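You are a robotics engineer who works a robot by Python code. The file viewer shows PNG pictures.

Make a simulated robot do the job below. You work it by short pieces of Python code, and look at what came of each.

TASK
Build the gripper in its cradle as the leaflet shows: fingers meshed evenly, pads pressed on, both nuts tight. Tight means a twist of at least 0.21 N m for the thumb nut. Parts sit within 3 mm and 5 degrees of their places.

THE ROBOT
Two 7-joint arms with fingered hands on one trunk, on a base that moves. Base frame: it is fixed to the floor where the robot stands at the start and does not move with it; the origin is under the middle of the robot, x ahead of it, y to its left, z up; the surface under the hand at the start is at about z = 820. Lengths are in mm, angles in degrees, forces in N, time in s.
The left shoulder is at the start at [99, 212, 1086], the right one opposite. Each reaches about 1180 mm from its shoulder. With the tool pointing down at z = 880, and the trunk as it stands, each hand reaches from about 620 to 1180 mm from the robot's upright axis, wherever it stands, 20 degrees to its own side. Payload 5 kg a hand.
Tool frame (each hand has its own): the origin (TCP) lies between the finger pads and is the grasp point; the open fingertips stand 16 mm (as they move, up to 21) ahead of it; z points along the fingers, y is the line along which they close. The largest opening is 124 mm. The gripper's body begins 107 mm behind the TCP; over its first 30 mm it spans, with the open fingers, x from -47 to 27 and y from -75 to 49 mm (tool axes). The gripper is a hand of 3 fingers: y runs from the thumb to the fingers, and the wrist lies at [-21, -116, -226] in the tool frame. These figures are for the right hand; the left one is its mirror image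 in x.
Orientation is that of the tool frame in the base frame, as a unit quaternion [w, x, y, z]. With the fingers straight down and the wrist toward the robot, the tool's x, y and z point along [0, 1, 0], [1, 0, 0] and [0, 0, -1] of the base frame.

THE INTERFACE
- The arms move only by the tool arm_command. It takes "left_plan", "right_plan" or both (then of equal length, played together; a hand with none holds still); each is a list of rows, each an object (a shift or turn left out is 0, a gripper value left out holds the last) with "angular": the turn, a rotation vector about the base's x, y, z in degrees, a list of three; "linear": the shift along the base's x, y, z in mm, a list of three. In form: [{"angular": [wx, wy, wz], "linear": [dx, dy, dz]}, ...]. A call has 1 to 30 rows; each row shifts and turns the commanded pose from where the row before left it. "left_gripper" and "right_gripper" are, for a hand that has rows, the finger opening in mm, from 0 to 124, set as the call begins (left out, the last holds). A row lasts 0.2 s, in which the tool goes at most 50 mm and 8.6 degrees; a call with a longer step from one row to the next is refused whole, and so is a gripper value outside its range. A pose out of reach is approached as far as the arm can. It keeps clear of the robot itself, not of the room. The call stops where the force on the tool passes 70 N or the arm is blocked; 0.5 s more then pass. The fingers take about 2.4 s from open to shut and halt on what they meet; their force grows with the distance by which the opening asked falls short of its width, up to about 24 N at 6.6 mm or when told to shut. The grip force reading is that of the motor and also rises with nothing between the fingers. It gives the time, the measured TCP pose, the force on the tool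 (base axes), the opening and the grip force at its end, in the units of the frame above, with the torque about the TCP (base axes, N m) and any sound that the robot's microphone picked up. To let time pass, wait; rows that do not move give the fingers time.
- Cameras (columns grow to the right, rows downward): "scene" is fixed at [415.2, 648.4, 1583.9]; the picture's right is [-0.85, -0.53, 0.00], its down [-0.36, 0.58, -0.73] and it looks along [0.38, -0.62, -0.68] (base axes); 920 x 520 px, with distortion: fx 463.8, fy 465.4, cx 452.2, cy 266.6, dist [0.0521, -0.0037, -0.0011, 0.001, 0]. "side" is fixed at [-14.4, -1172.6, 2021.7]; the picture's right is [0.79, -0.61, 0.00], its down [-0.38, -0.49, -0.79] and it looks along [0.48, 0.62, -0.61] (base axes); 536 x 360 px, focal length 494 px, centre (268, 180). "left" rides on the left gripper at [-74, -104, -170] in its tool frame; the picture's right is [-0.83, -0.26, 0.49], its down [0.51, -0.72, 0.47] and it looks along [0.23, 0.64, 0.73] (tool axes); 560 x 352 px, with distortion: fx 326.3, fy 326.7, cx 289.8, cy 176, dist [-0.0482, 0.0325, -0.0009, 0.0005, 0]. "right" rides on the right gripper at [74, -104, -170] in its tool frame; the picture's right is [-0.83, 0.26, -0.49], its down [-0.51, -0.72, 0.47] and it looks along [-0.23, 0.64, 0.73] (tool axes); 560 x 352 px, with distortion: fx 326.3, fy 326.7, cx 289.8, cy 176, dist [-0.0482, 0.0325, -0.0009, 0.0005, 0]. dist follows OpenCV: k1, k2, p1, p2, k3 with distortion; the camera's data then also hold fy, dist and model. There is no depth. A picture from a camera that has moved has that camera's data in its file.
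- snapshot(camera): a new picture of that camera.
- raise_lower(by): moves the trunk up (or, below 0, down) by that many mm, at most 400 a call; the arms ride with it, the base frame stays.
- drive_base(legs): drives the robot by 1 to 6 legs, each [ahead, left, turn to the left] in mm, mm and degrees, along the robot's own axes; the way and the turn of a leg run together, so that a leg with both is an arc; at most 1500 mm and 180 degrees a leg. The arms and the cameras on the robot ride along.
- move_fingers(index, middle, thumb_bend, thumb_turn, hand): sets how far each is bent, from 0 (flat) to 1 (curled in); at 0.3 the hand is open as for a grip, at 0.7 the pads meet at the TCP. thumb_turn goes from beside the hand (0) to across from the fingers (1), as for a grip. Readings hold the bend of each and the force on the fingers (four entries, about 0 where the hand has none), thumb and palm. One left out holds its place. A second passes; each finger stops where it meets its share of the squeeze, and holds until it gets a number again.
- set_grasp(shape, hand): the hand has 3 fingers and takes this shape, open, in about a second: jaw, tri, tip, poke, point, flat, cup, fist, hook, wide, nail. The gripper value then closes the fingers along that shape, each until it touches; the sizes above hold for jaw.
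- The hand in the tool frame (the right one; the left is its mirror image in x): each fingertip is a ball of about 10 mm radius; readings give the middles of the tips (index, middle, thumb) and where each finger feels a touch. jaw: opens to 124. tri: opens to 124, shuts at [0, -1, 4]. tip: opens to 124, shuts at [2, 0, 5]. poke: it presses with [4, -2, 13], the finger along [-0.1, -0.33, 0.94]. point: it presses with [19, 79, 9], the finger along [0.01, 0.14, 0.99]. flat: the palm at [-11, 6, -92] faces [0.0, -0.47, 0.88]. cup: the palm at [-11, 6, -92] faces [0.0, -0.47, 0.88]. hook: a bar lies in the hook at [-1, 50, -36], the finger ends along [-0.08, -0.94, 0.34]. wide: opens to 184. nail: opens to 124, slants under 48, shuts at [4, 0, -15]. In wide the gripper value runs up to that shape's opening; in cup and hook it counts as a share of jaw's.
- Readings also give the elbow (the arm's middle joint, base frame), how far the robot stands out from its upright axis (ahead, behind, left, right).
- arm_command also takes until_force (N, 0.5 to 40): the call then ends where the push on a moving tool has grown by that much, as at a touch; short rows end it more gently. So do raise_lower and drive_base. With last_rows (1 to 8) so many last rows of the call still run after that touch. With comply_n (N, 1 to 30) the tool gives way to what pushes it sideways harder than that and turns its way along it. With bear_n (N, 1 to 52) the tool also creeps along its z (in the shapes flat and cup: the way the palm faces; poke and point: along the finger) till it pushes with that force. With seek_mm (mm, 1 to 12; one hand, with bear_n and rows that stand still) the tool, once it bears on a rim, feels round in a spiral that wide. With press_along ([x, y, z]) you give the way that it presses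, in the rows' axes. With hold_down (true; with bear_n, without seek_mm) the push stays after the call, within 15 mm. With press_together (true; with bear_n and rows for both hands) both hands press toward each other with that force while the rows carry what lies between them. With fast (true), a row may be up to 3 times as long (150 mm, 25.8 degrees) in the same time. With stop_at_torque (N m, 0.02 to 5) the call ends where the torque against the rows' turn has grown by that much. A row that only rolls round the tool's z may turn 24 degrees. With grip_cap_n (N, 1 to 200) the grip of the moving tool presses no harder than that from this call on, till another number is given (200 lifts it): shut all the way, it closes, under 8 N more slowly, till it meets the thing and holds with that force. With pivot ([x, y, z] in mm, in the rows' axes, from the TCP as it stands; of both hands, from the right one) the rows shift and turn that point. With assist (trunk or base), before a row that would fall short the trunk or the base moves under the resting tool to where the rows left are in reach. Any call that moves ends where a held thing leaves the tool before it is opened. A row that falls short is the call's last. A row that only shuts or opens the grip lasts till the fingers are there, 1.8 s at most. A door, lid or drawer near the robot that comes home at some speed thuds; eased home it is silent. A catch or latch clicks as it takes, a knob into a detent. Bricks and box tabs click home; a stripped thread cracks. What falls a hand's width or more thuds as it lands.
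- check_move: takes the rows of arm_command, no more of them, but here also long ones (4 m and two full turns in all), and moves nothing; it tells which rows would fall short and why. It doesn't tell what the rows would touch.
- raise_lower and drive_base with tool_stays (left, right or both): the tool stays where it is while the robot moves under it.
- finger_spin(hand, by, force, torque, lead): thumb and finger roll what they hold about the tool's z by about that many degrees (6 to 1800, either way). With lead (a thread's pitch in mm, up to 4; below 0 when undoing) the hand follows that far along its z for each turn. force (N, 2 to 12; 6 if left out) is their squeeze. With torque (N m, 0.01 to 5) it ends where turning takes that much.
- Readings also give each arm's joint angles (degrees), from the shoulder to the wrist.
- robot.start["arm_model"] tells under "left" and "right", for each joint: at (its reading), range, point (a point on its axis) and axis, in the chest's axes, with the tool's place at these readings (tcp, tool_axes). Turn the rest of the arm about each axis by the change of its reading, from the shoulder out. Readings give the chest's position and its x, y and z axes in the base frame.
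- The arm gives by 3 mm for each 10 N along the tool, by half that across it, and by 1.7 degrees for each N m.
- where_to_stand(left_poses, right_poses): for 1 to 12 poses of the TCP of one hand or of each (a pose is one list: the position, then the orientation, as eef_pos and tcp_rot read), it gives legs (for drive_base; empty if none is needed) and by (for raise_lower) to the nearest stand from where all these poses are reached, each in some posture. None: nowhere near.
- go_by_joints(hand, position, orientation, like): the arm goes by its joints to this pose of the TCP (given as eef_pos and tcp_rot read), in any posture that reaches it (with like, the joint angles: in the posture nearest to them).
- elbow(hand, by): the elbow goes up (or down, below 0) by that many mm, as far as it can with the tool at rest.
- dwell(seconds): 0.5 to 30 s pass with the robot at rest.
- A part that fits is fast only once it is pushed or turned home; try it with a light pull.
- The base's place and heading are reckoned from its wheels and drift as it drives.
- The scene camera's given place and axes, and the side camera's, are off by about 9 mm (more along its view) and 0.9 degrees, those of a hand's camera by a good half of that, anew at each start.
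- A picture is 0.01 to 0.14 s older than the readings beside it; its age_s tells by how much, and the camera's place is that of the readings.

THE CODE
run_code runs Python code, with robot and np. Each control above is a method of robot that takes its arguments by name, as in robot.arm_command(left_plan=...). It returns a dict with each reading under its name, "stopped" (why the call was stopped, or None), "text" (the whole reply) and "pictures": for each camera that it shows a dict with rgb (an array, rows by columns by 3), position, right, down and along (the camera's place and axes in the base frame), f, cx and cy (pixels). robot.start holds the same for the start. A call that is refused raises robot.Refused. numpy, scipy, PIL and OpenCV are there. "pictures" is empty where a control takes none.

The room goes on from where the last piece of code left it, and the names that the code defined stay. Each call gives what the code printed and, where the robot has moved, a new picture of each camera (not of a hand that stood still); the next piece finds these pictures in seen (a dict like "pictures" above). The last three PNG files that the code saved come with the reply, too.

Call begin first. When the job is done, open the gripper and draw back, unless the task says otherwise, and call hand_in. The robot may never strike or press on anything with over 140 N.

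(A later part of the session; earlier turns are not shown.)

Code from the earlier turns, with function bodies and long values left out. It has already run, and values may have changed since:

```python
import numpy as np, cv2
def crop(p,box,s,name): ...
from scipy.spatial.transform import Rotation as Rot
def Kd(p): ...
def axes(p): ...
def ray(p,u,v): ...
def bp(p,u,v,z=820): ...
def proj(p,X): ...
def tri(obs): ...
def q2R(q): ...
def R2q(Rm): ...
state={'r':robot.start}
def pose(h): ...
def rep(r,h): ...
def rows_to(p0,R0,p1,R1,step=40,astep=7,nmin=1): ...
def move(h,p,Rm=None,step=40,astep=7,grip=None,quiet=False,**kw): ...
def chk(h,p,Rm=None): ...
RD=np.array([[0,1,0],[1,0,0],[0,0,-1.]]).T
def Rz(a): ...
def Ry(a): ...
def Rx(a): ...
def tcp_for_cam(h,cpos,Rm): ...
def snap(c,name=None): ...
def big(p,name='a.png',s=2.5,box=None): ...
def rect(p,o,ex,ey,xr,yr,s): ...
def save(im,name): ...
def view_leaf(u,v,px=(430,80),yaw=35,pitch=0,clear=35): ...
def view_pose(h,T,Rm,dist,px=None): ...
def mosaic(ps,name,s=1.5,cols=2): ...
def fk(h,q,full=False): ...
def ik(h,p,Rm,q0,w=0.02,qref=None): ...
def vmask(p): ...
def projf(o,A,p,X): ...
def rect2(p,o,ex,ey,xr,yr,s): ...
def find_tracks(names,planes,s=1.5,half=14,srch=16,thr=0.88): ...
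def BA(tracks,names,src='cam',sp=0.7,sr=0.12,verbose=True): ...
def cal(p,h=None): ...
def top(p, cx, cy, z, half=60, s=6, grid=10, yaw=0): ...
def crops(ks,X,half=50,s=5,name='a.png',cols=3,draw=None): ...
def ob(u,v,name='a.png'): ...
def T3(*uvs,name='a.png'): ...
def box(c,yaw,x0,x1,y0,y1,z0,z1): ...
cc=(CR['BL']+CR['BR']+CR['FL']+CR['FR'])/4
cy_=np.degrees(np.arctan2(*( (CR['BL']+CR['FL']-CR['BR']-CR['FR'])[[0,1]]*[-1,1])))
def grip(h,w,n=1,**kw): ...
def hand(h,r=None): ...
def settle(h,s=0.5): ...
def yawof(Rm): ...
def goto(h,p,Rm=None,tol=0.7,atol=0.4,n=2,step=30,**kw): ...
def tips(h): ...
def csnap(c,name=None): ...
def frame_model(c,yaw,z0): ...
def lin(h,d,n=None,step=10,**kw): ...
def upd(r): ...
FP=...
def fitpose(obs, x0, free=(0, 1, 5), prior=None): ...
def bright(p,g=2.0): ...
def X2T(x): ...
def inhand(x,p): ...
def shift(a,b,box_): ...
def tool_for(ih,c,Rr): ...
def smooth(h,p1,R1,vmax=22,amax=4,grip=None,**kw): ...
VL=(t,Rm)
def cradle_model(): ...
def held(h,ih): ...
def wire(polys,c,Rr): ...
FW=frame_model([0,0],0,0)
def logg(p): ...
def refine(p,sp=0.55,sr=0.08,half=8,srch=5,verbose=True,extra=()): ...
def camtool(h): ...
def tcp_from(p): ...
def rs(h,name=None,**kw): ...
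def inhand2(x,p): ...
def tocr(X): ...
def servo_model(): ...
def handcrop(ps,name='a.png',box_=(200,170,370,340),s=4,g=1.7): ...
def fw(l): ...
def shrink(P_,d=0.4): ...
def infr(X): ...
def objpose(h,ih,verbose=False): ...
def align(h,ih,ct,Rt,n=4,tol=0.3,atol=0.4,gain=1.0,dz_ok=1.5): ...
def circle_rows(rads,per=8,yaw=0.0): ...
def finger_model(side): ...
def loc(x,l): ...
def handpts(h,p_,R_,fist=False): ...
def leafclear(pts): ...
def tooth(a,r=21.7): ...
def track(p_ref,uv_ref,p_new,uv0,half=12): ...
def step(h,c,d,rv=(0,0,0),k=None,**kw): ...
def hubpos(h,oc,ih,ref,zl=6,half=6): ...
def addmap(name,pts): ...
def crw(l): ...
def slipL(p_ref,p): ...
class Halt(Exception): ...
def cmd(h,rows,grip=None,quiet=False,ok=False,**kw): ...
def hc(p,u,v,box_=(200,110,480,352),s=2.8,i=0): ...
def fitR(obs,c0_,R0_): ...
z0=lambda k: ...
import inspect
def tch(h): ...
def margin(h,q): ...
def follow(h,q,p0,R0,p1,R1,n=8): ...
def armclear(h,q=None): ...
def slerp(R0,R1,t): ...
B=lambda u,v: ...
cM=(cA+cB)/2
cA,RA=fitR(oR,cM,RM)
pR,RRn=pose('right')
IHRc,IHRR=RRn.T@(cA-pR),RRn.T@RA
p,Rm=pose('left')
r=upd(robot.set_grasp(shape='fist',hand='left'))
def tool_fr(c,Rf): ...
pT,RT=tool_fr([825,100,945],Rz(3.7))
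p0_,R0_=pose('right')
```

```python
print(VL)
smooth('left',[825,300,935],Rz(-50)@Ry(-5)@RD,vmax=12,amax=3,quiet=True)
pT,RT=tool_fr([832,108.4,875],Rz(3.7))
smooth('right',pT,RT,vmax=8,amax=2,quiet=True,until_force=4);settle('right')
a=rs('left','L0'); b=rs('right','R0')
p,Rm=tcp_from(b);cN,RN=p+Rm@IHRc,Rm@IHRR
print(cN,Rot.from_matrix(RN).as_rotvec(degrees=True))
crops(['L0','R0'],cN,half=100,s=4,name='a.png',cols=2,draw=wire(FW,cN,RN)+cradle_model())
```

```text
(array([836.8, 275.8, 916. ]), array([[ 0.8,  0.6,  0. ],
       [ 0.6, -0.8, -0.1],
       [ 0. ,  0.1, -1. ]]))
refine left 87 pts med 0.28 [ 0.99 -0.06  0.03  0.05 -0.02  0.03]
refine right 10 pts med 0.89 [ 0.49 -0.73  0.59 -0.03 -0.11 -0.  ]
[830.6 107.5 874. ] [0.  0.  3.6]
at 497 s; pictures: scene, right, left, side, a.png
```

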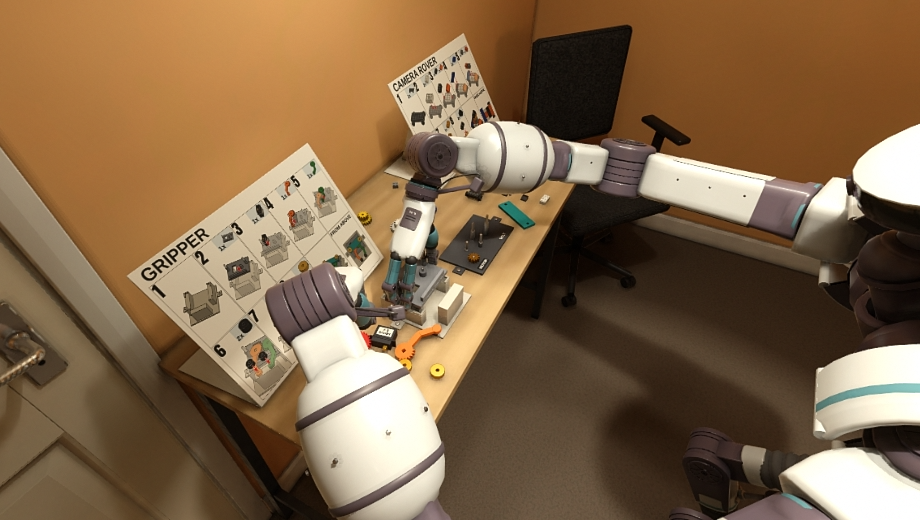

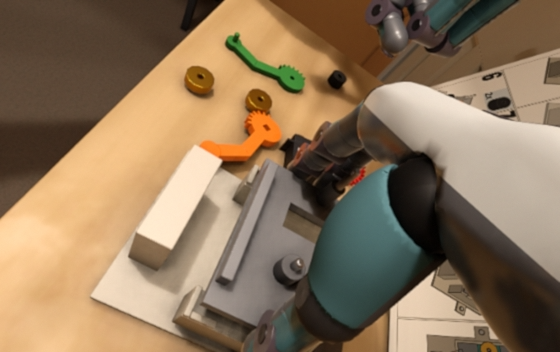

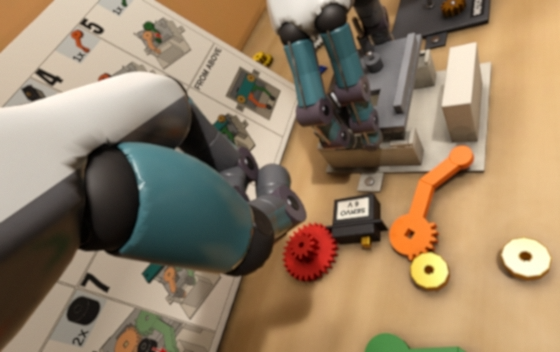

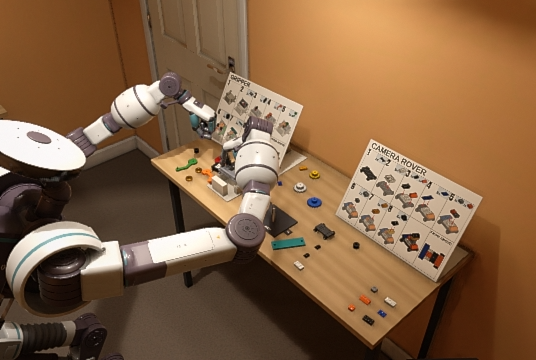

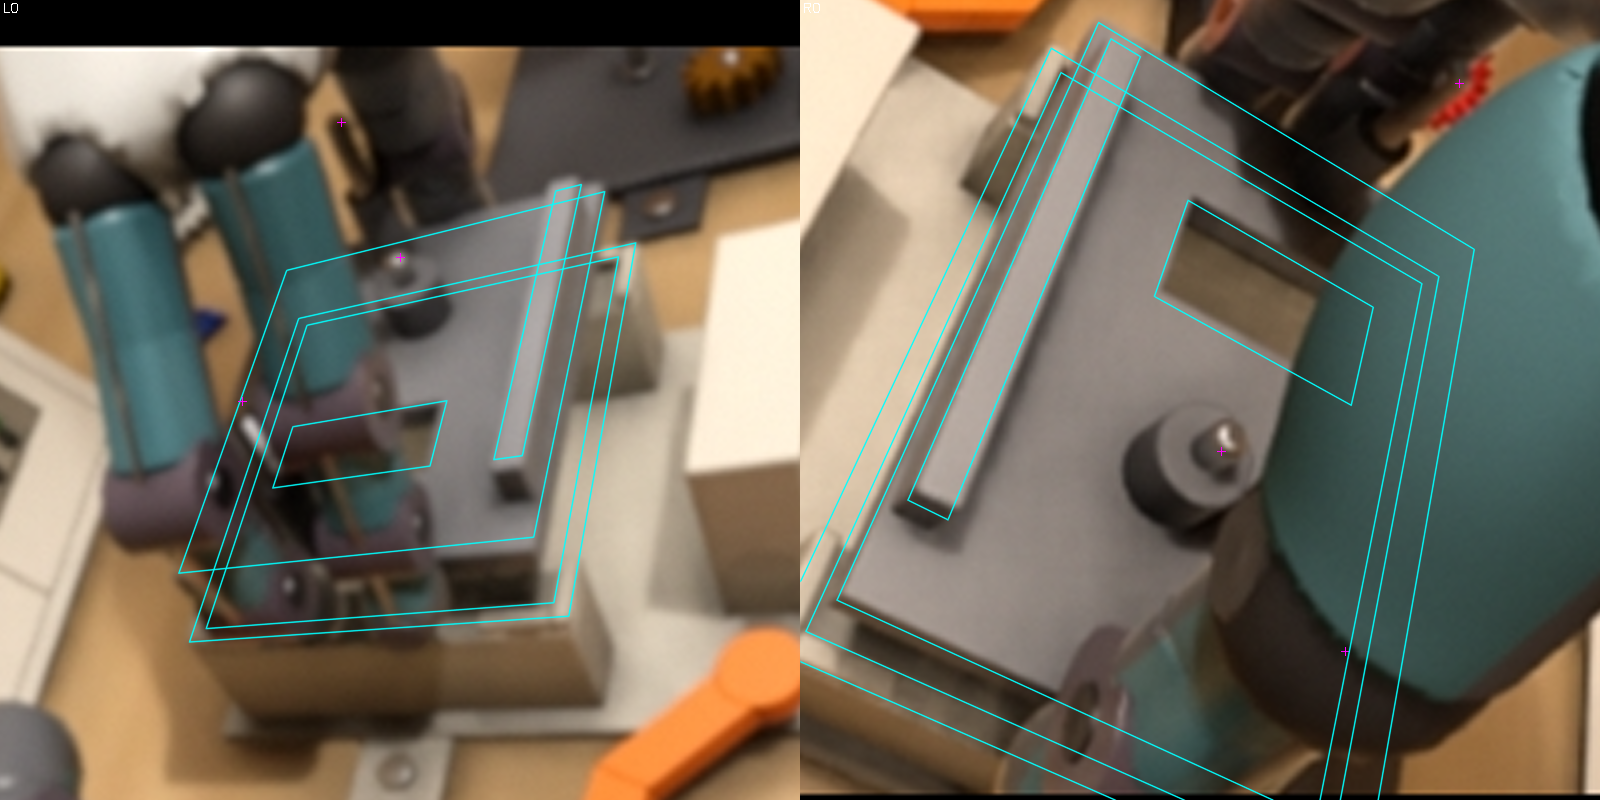

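```python
oL=[(FP['FL'],ob(533,547)),(FP['ribLf'],ob(524,466)),(FP['ribLb'],ob(495,469)),(FP['ribRb'],ob(552,181)),(FP['ribRf'],ob(577,178)),(FP['pin'],ob(398,254)),(FP['wFR'],ob(446,405)),(FP['studL'],ob(248,412)),(FP['studR'],ob(339,116))]
oR=[(FP['FL'],ob(1101,31)),(FP['FR'],ob(842,594)),(FP['ribLf'],ob(1111,40)),(FP['ribLb'],ob(1141,57)),(FP['ribRf'],ob(915,491)),(FP['ribRb'],ob(953,510)),(FP['wFL'],ob(1190,205)),(FP['wFR'],ob(1159,294)),(FP['pin'],ob(1228,440))]
fitR(oL,cN,RN);fitR(oR,cN,RN);c2,R2=fitR(oL+oR,cN,RN)
print(Rot.from_matrix(R2).as_rotvec(degrees=True))
crops(['L0','R0'],cN,half=100,s=4,name='a.png',cols=2,draw=wire(FW,c2,R2))
```

```text
fit [831.9  105.33 873.57] drot [-3.36 -1.76 -0.28] rms 0.45
fit [831.23 107.08 875.71] drot [-2.26 -1.73 -0.55] rms 0.32
fit [831.12 107.35 875.05] drot [-2.52 -1.52 -0.35] rms 0.53
[-2.6 -1.4  3.2]
at 497 s; pictures: a.png
```

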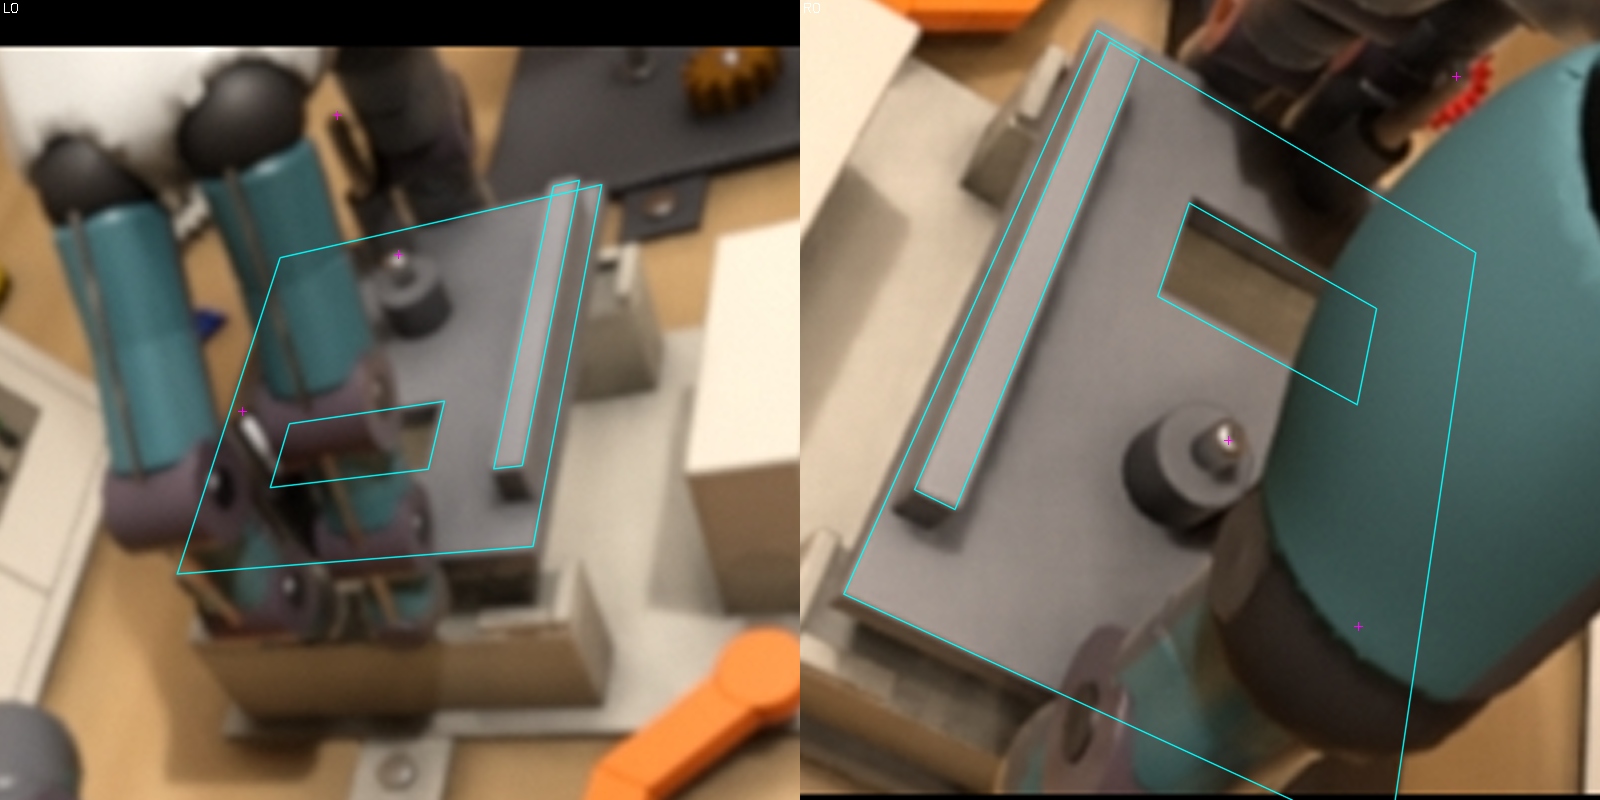

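```python
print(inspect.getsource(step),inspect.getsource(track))
Rt=Rx(-2.0)@Rz(3.7)
rv=Rot.from_matrix(Rt@R2.T).as_rotvec(degrees=True);print(rv)
r=step('right',c2,np.array([831.9,108.5,866])-c2,rv)
r=settle('right');print(r['right_mean force'],tch('right'))
a=rs('left','L0'); b=rs('right','R0')
cN,RN=np.array([831.9,108.5,866]),Rt
crops(['L0','R0'],cN,half=100,s=4,name='a.png',cols=2,draw=wire(FW,cN,RN))
```

```text
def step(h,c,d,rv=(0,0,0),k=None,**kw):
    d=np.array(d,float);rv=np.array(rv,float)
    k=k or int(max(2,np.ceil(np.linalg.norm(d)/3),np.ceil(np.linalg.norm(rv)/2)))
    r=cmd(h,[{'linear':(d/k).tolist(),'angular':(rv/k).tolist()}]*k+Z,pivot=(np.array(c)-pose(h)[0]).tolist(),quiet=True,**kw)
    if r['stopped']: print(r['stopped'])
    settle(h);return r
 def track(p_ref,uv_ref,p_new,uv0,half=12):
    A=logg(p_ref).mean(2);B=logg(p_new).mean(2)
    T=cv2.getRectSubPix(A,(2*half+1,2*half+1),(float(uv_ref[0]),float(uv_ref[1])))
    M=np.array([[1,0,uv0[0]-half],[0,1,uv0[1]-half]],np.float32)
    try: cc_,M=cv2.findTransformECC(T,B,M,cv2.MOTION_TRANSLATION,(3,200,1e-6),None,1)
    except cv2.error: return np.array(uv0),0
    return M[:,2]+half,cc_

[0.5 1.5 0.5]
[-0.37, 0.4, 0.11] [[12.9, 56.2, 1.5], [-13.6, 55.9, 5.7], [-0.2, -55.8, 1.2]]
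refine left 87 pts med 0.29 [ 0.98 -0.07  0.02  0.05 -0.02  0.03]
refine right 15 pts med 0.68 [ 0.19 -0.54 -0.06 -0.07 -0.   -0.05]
at 500 s; pictures: scene, right, side, a.png
```

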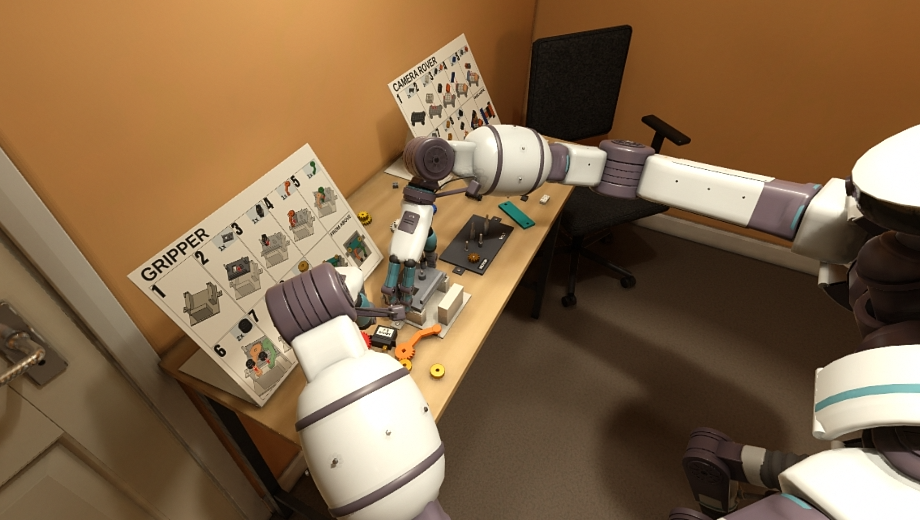

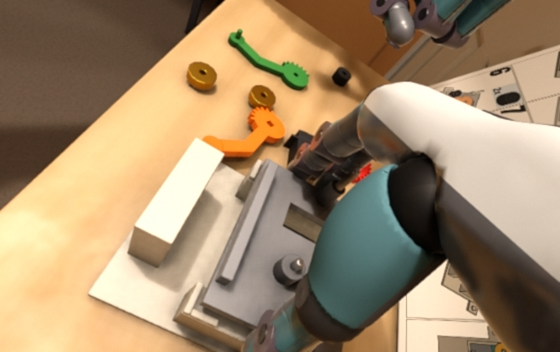

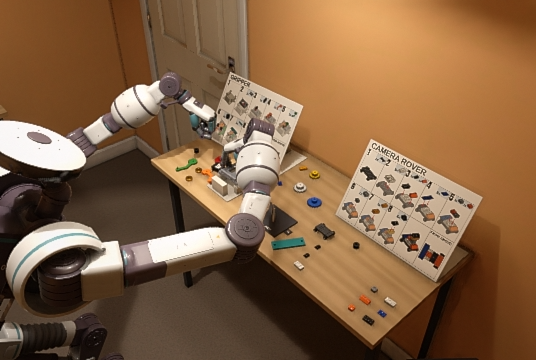

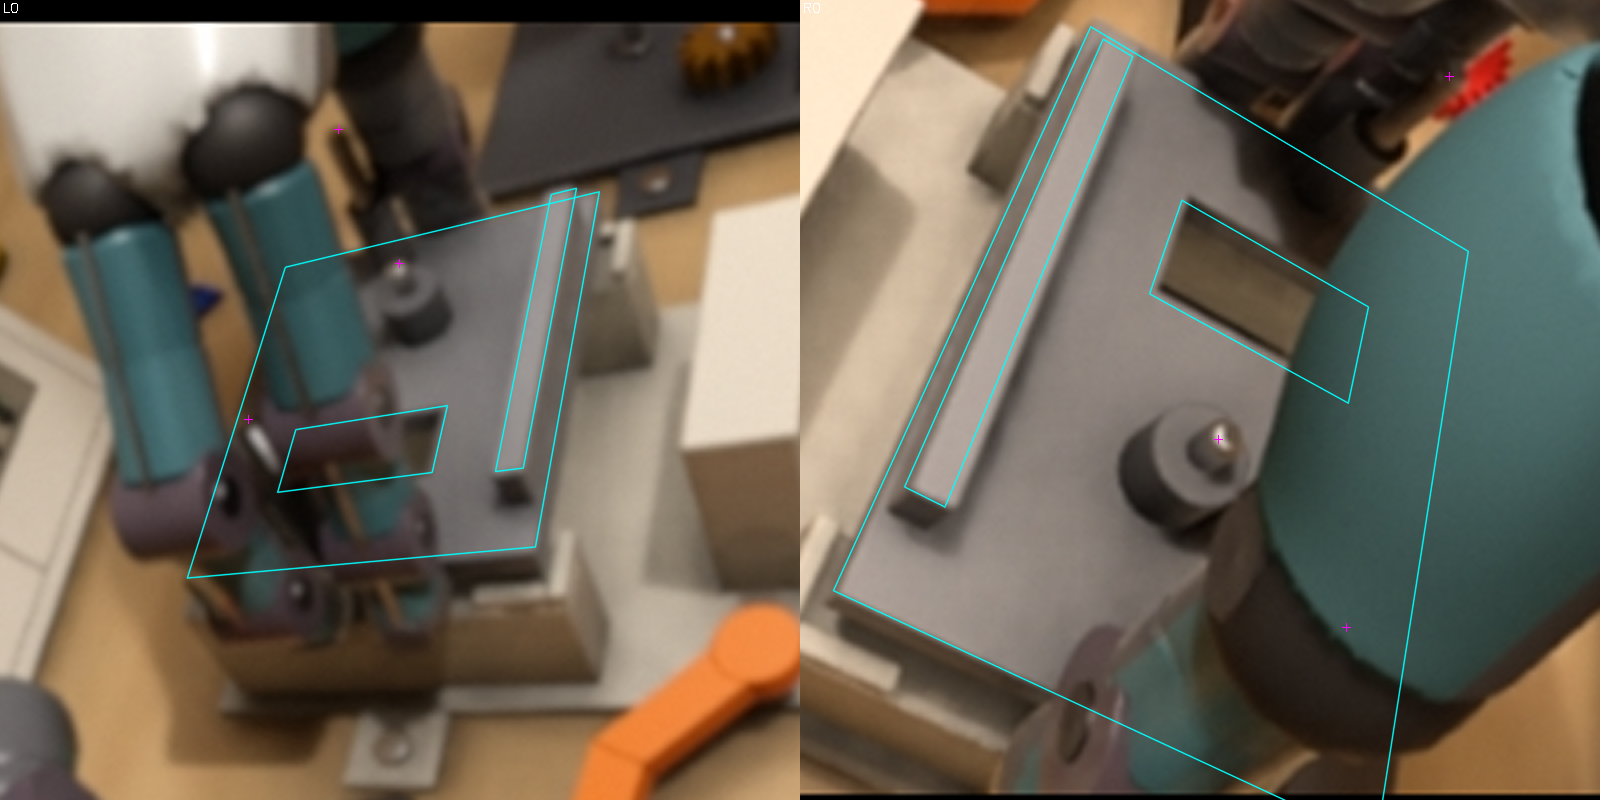

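```python
z0=pose('right')[0][2]
for i in range(8):
    r=lin('right',[0,0,-1.3],n=1,quiet=True,ok=True); r=settle('right')
    print(pose('right')[0],r['right_mean force'],r['right_ft_torque'],tch('right'),r['right_finger forces'])
    if r['right_mean force'][2]>0.9: break
a=rs('left','L0'); b=rs('right','R0')
cN=np.array([831.9,108.5,866+pose('right')[0][2]-z0]);print(cN)
crops(['L0','R0'],cN,half=100,s=4,name='a.png',cols=2,draw=wire(FW,cN,RN))
```

```text
[827.3 108.6 873.5] [0.14, -0.4, 0.02] [0.05, -0.01, -0.01] [[12.2, 55.6, 2.5], [-11.0, 56.7, 5.5], [0.0, -55.7, 1.7]] [4.0, 5.7, 0.0, 0.1, 10.0, 0.1]
[828.4 108.7 871.7] [0.01, -0.02, -0.46] [0.0, -0.01, 0.04] [[12.8, 56.1, 2.9], [-12.3, 56.6, 6.4], [-0.8, -55.9, 0.8]] [3.9, 5.7, 0.0, 0.0, 9.9, 0.0]
[828.4 108.7 871.1] [-0.46, 0.27, 1.13] [0.1, 0.0, 0.01] [[12.6, 56.0, 2.6], [-11.9, 55.7, 6.3], [0.2, -56.3, 0.8]] [4.0, 6.0, 0.1, 0.0, 10.1, 0.0]
refine left 89 pts med 0.29 [ 1.01 -0.03 -0.12  0.04 -0.04  0.02]
refine right 16 pts med 0.77 [-0.08 -0.54 -0.02 -0.06 -0.   -0.  ]
[831.9 108.5 863.7]
at 503 s; pictures: scene, side, a.png
```

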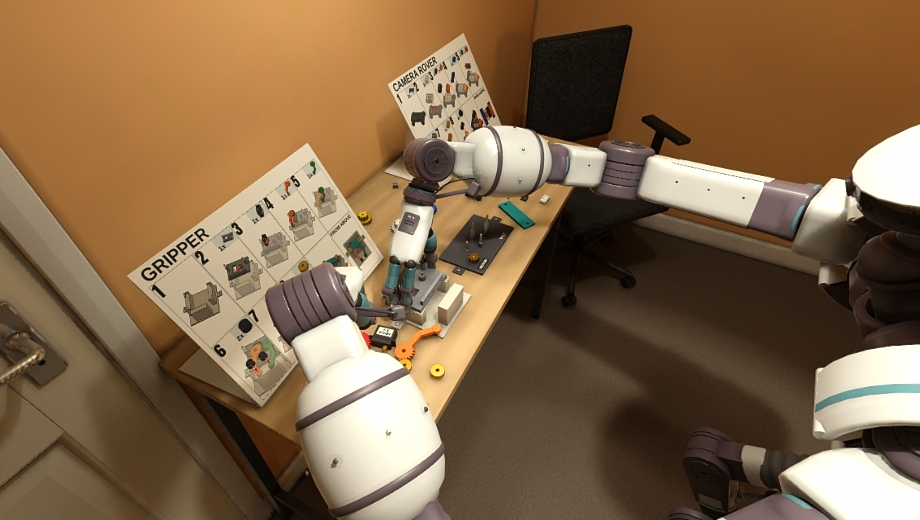

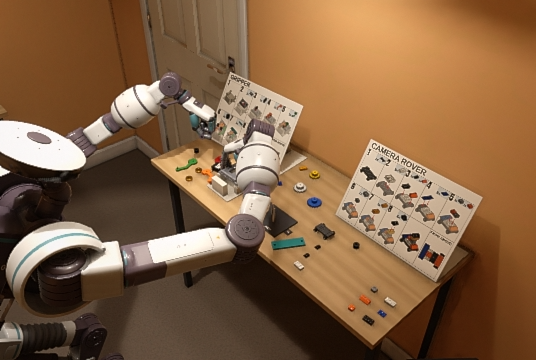

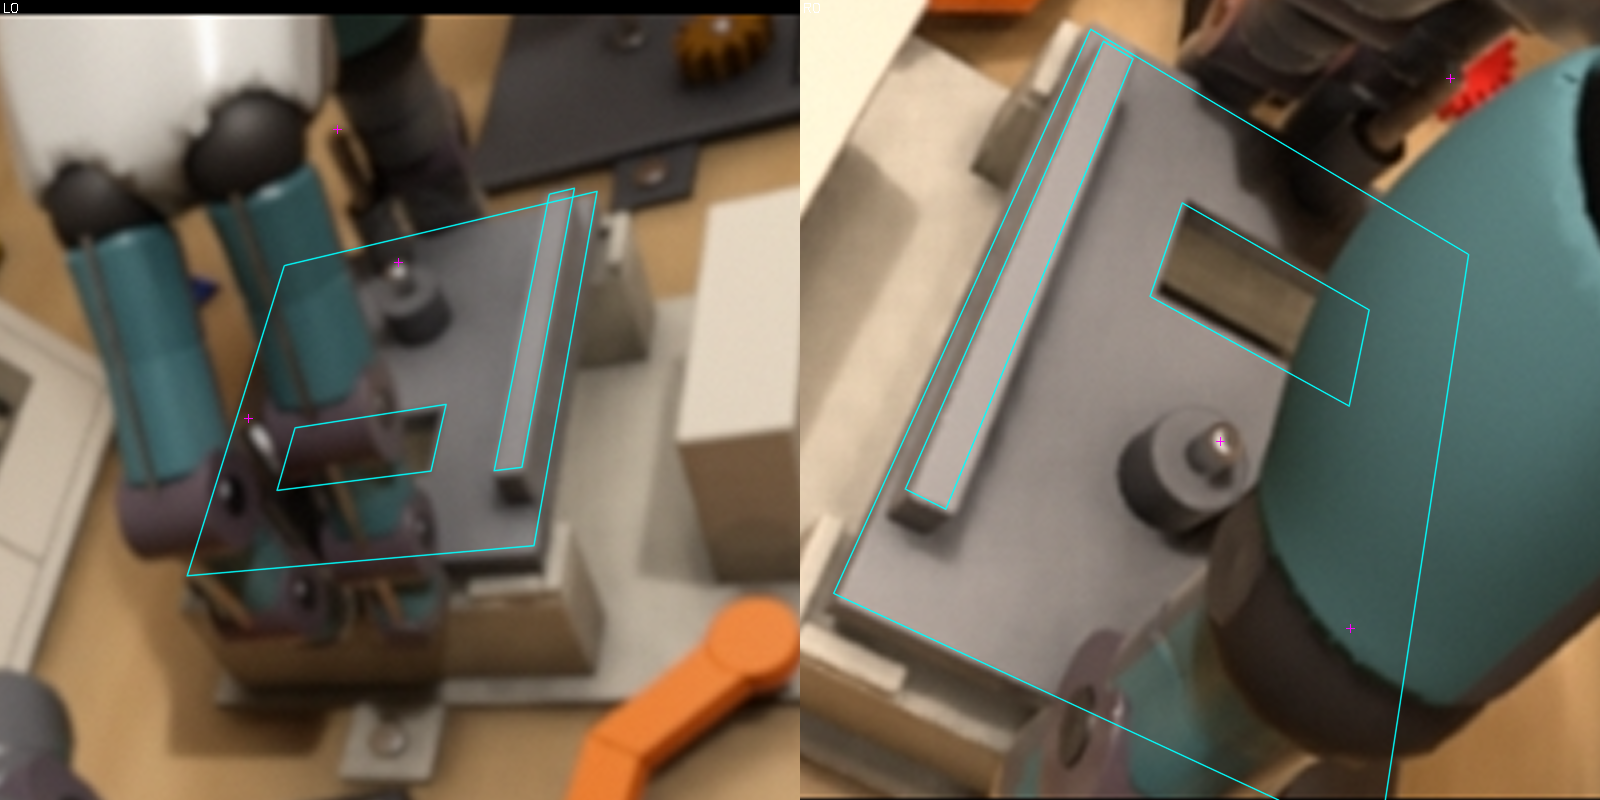

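```python
for cap in (5,2,1):
    r=grip('right',0,n=3,grip_cap_n=cap,ok=True); print(cap,tch('right'),r['right_finger forces'],r['right_force'],r.get('sound'))
r=grip('right',116,n=3,ok=True); hand('right')
a=rs('left','L0'); b=rs('right','R0')
cN,RN=np.array([831.9,108.5,856.5]),Rz(3.7)
crops(['L0','R0'],cN,half=100,s=4,name='a.png',cols=2,draw=wire(FW,cN,RN))
```

```text
5 [[12.5, 56.3, 3.1], [-13.5, 56.3, 5.9], [-0.5, -55.9, 0.6]] [1.3, 3.3, 0.0, 0.0, 4.5, 0.0] [-0.3, 0.5, 0.0] None
2 [[13.8, 56.2, 1.1], [-13.0, 56.1, 4.8], [0.3, -55.6, 1.0]] [0.6, 1.6, 0.0, 0.0, 2.0, 0.1] [-0.6, 0.5, 0.4] None
1 [None, [-12.9, 56.1, 5.4], [-0.1, -55.9, 8.1]] [0.0, 0.9, 0.1, 0.0, 0.8, 0.0] [0.5, -1.2, -0.4] None
tri w 116.3 gf 0.1 tips [[13.5, 67.3, 5.4], [-11.2, 67.8, 5.2], [0.3, -69.0, 3.0]] ff [0.0, 0.1, 0.1, 0.0, 0.1, 0.0] bend [0.32, 0.33, 0.32, 0.98] {}
refine left 89 pts med 0.29 [ 1.   -0.02 -0.11  0.04 -0.04  0.02]
refine right 17 pts med 0.63 [ 1.37 -0.11 -0.31 -0.04 -0.09 -0.09]
at 507 s; pictures: scene, right, side, a.png
```

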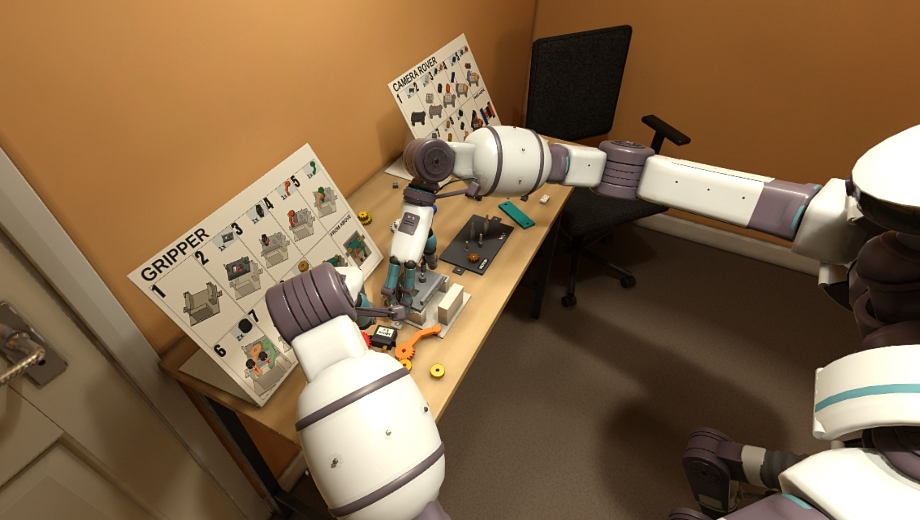

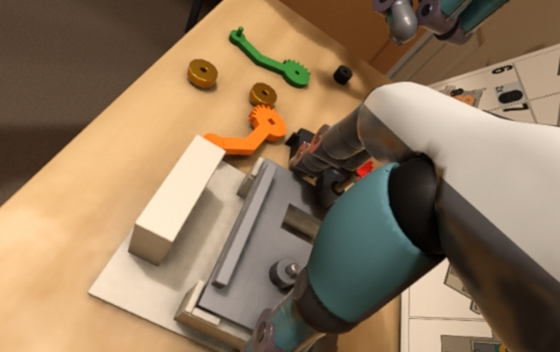

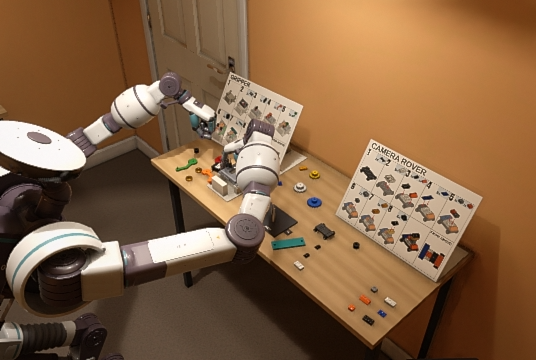

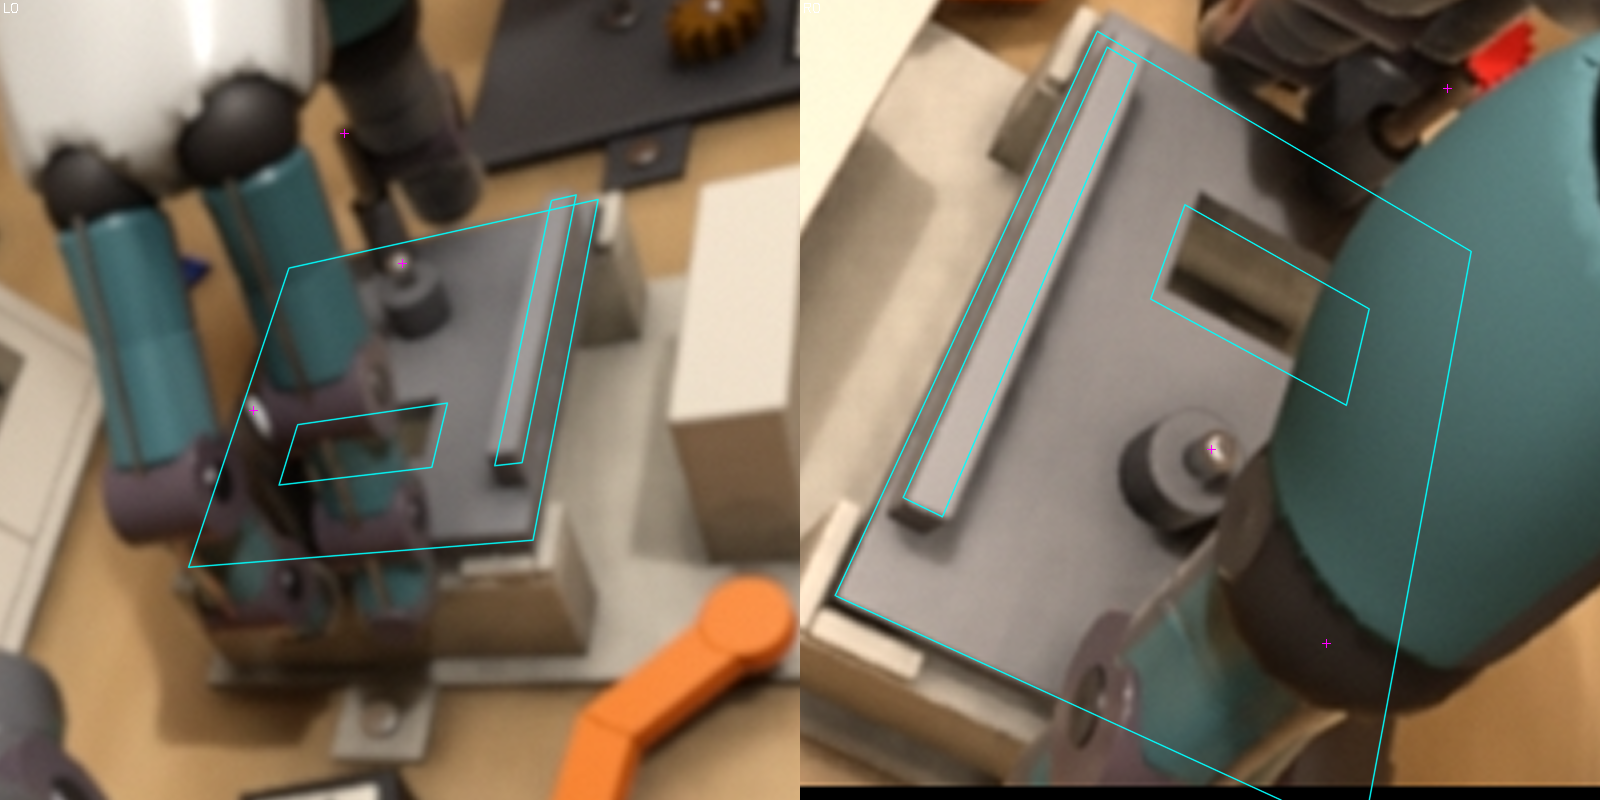

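```python
r=grip('right',122,n=2,ok=True)
r=lin('right',[0,0,30],step=6,quiet=True,ok=True);print(pose('right')[0],r['stopped'])
if pose('right')[0][2]>895:
    r=lin('right',[0,0,45],step=10,quiet=True,ok=True);print(pose('right')[0],r['stopped'])
settle('right')
a=rs('left','L0'); b=rs('right','R0')
crops(['L0','R0'],cN,half=80,s=5,name='a.png',cols=2,draw=wire(FW,cN,RN))
crops(['L0','R0'],cN,half=80,s=5,name='b.png',cols=2)
```

```text
[829.2 109.6 900.8] None
[827.3 108.7 945.2] None
refine left 75 pts med 0.27 [ 1.    0.02 -0.14  0.04 -0.04  0.02]
refine right 18 pts med 0.45 [ 0.35 -0.61  0.19 -0.02 -0.04 -0.06]
at 516 s; pictures: scene, right, side, a.png, b.png
```

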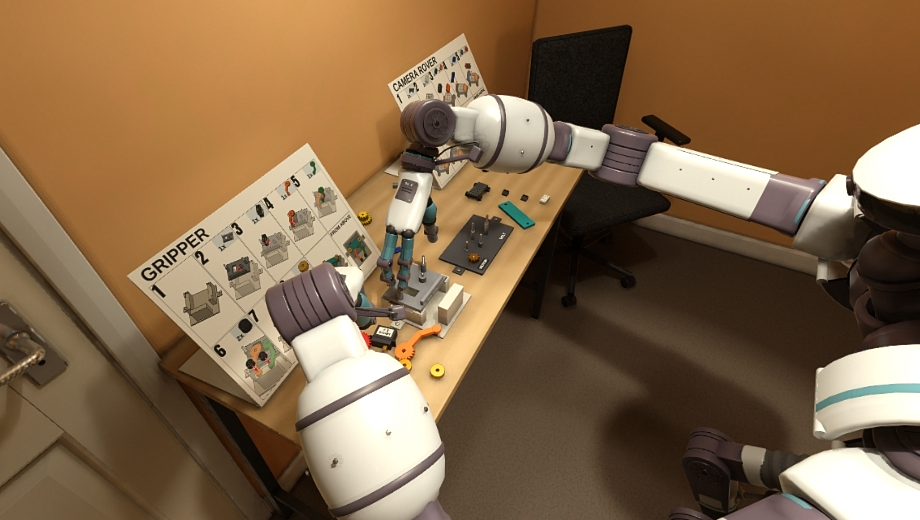

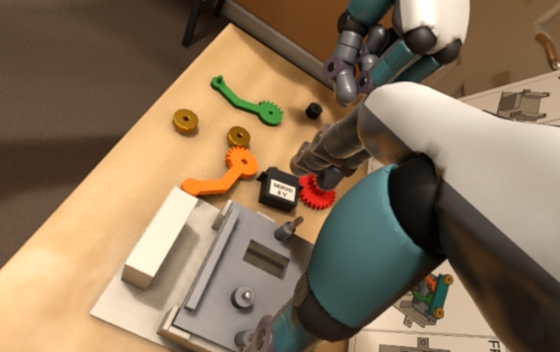

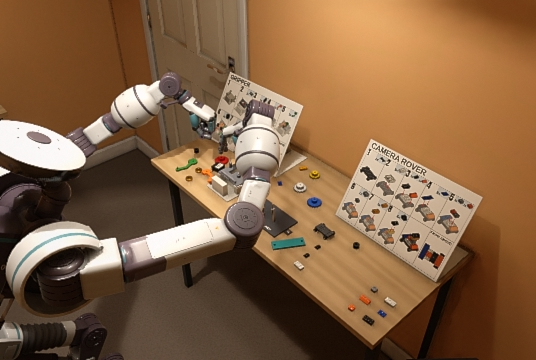

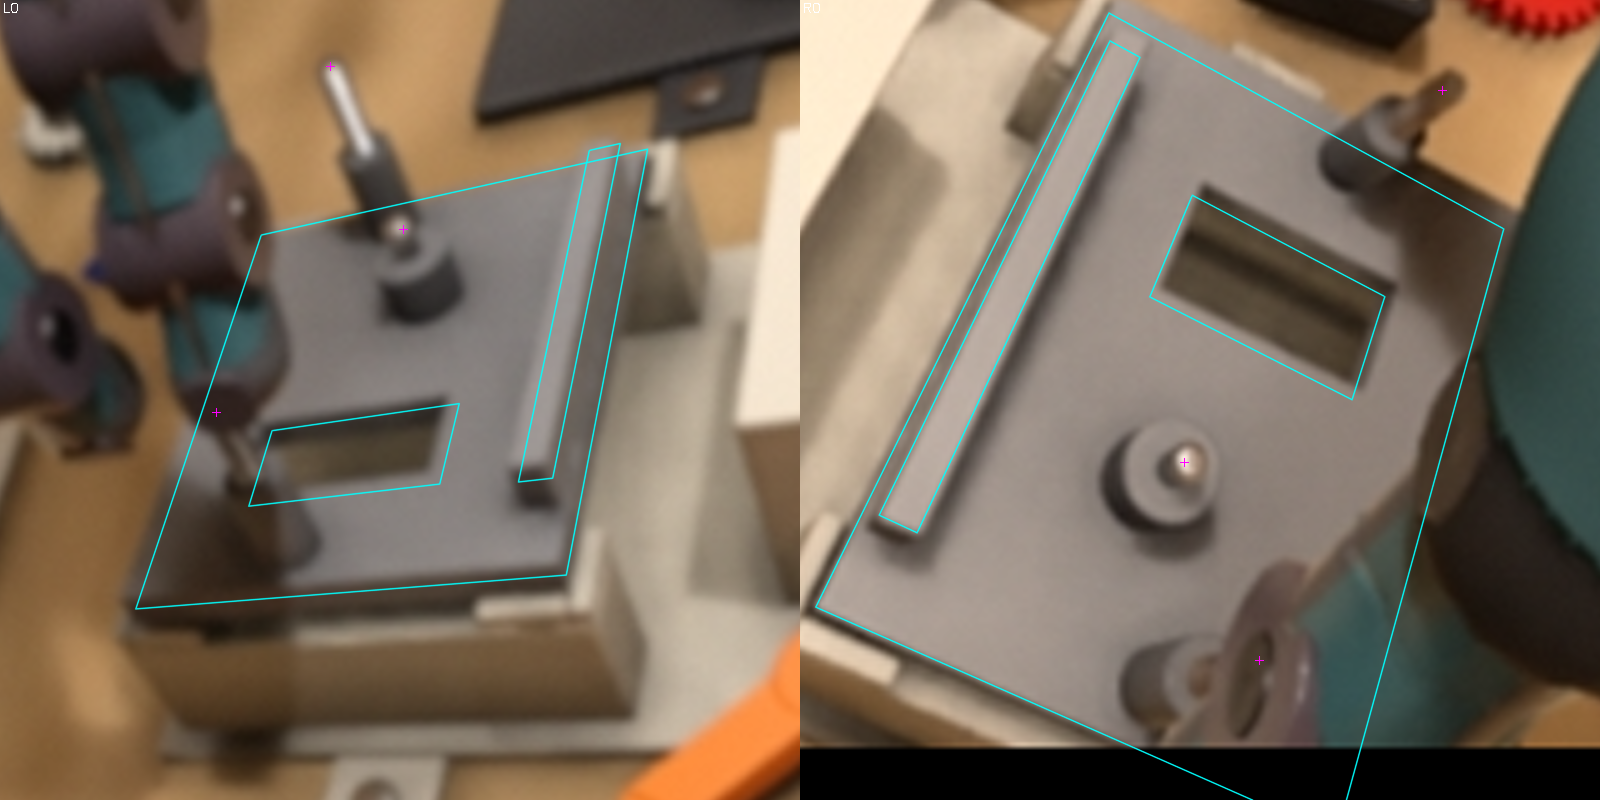

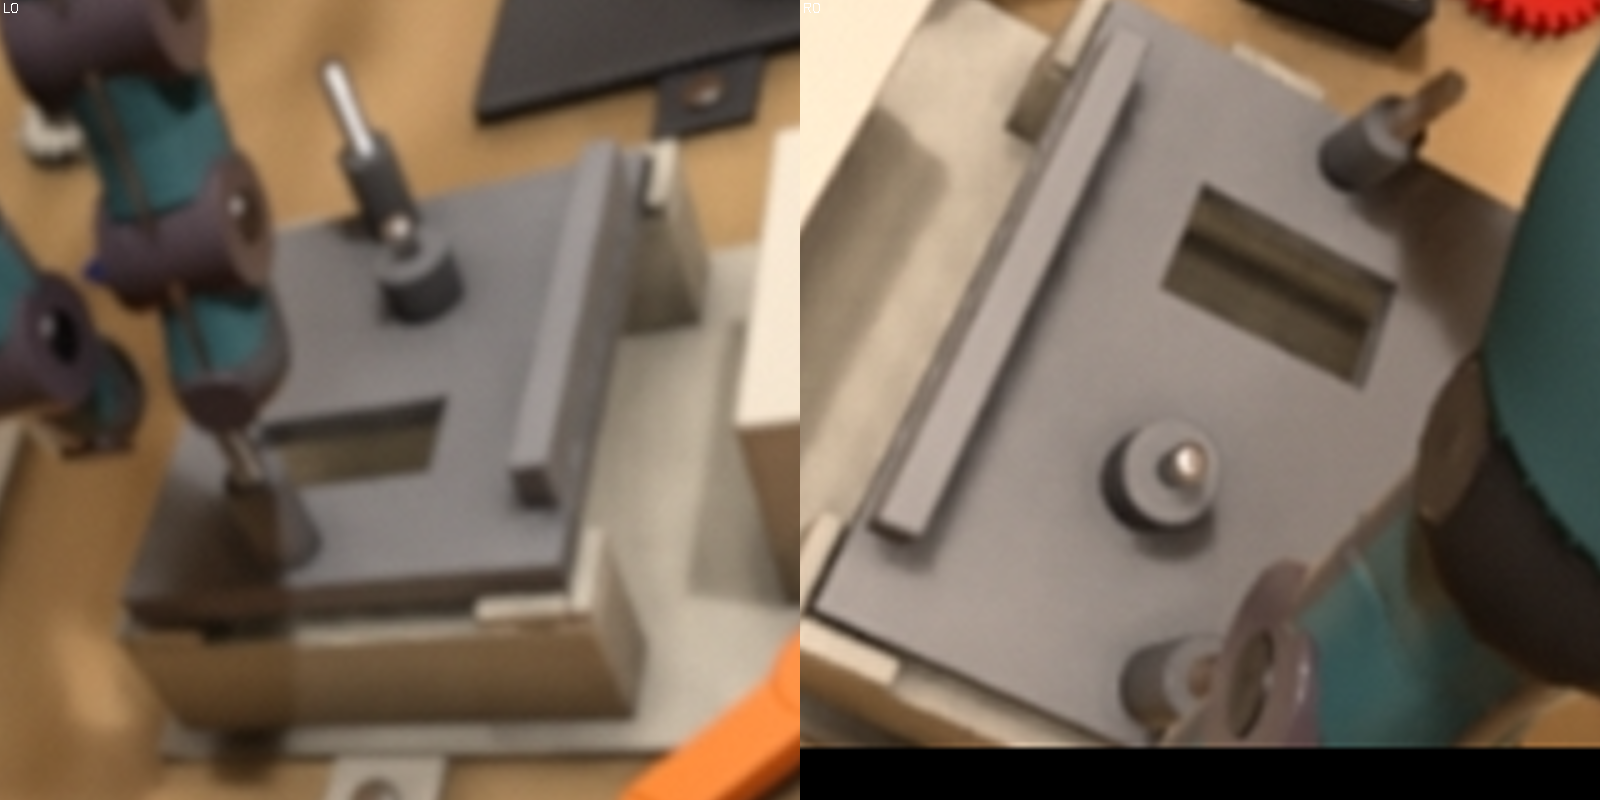

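```python
oL=[(FP['FL'],B(558,567)),(FP['BL'],B(124,597)),(FP['ribLf'],B(546,465)),(FP['ribLb'],B(512,468)),(FP['ribRb'],B(584,146)),(FP['ribRf'],B(614,140)),(FP['pin'],B(398,226)),(FP['wFR'],B(449,393)),(FP['wFL'],B(429,470)),(FP['studR'],B(331,66))]
oR=[(FP['FR'],B(816,609)),(FP['ribLf'],B(1119,27)),(FP['ribLb'],B(1148,42)),(FP['ribRf'],B(880,516)),(FP['ribRb'],B(917,533)),(FP['wFL'],B(1203,182)),(FP['wFR'],B(1160,287)),(FP['wBL'],B(1397,286)),(FP['wBR'],B(1365,390)),(FP['pin'],B(1190,461)),(FP['studL'],B(1452,80))]
for o in (oL,oR,oL+oR):
    c2,R2=fitR(o,cN,RN)
    print([ (Rz(-cy_)@(c2+R2@np.array([x,y,0])-[cc[0],cc[1],0])).round(1).tolist() for x,y in((-44,55),(44,55),(44,-55),(-44,-55))])
```

```text
fit [833.34 107.74 857.53] drot [ 1.59 -0.49  0.22] rms 0.49
[[-43.1, 54.3, 858.6], [44.9, 54.6, 859.5], [45.2, -55.4, 856.5], [-42.8, -55.6, 855.6]]
fit [831.58 108.51 861.94] drot [ 2.42 -0.38  0.3 ] rms 0.27
[[-44.9, 55.1, 863.8], [43.1, 55.5, 864.7], [43.5, -54.4, 860.1], [-44.4, -54.8, 859.2]]
fit [832.18 109.68 859.2 ] drot [ 2.46 -0.41  0.33] rms 0.55
[[-44.3, 56.2, 861.1], [43.7, 56.6, 862.0], [44.3, -53.3, 857.3], [-43.7, -53.7, 856.4]]
at 516 s; pictures: none, as the robot has not moved
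```

```python
post=np.array([832.6,108.8,857.8])+Rz(3.9)@np.array([7.2,47,0]);dirn=np.array([1,0.8,0]);dirn/=np.linalg.norm(dirn)
tgt=post+dirn*20;tgt[2]=880
d=tgt-tips('right')[0];print(d,tips('right'))
lin('right',[d[0],d[1],0],step=8,quiet=True);settle('right')
d=tgt-tips('right')[0]
r=lin('right',d,step=6,quiet=True,until_force=2);settle('right');print(tips('right'),tch('right'))
a=rs('left','L1')
crops(['L0','L1'],cN,half=80,s=5,name='a.png',cols=2,draw=wire(FW,cN,RN))
```

```text
[ 43.4  -7.5 -58.5] [[808.8 176.1 938.5]
 [834.6 180.2 937.7]
 [832.2  36.7 944. ]]
[[851.1 168.5 879.8]
 [876.8 172.8 879. ]
 [876.   29.3 884.9]] None
refine left 63 pts med 0.28 [ 1.06 -0.04 -0.01  0.03 -0.03  0.03]
at 521 s; pictures: scene, right, side, a.png
```

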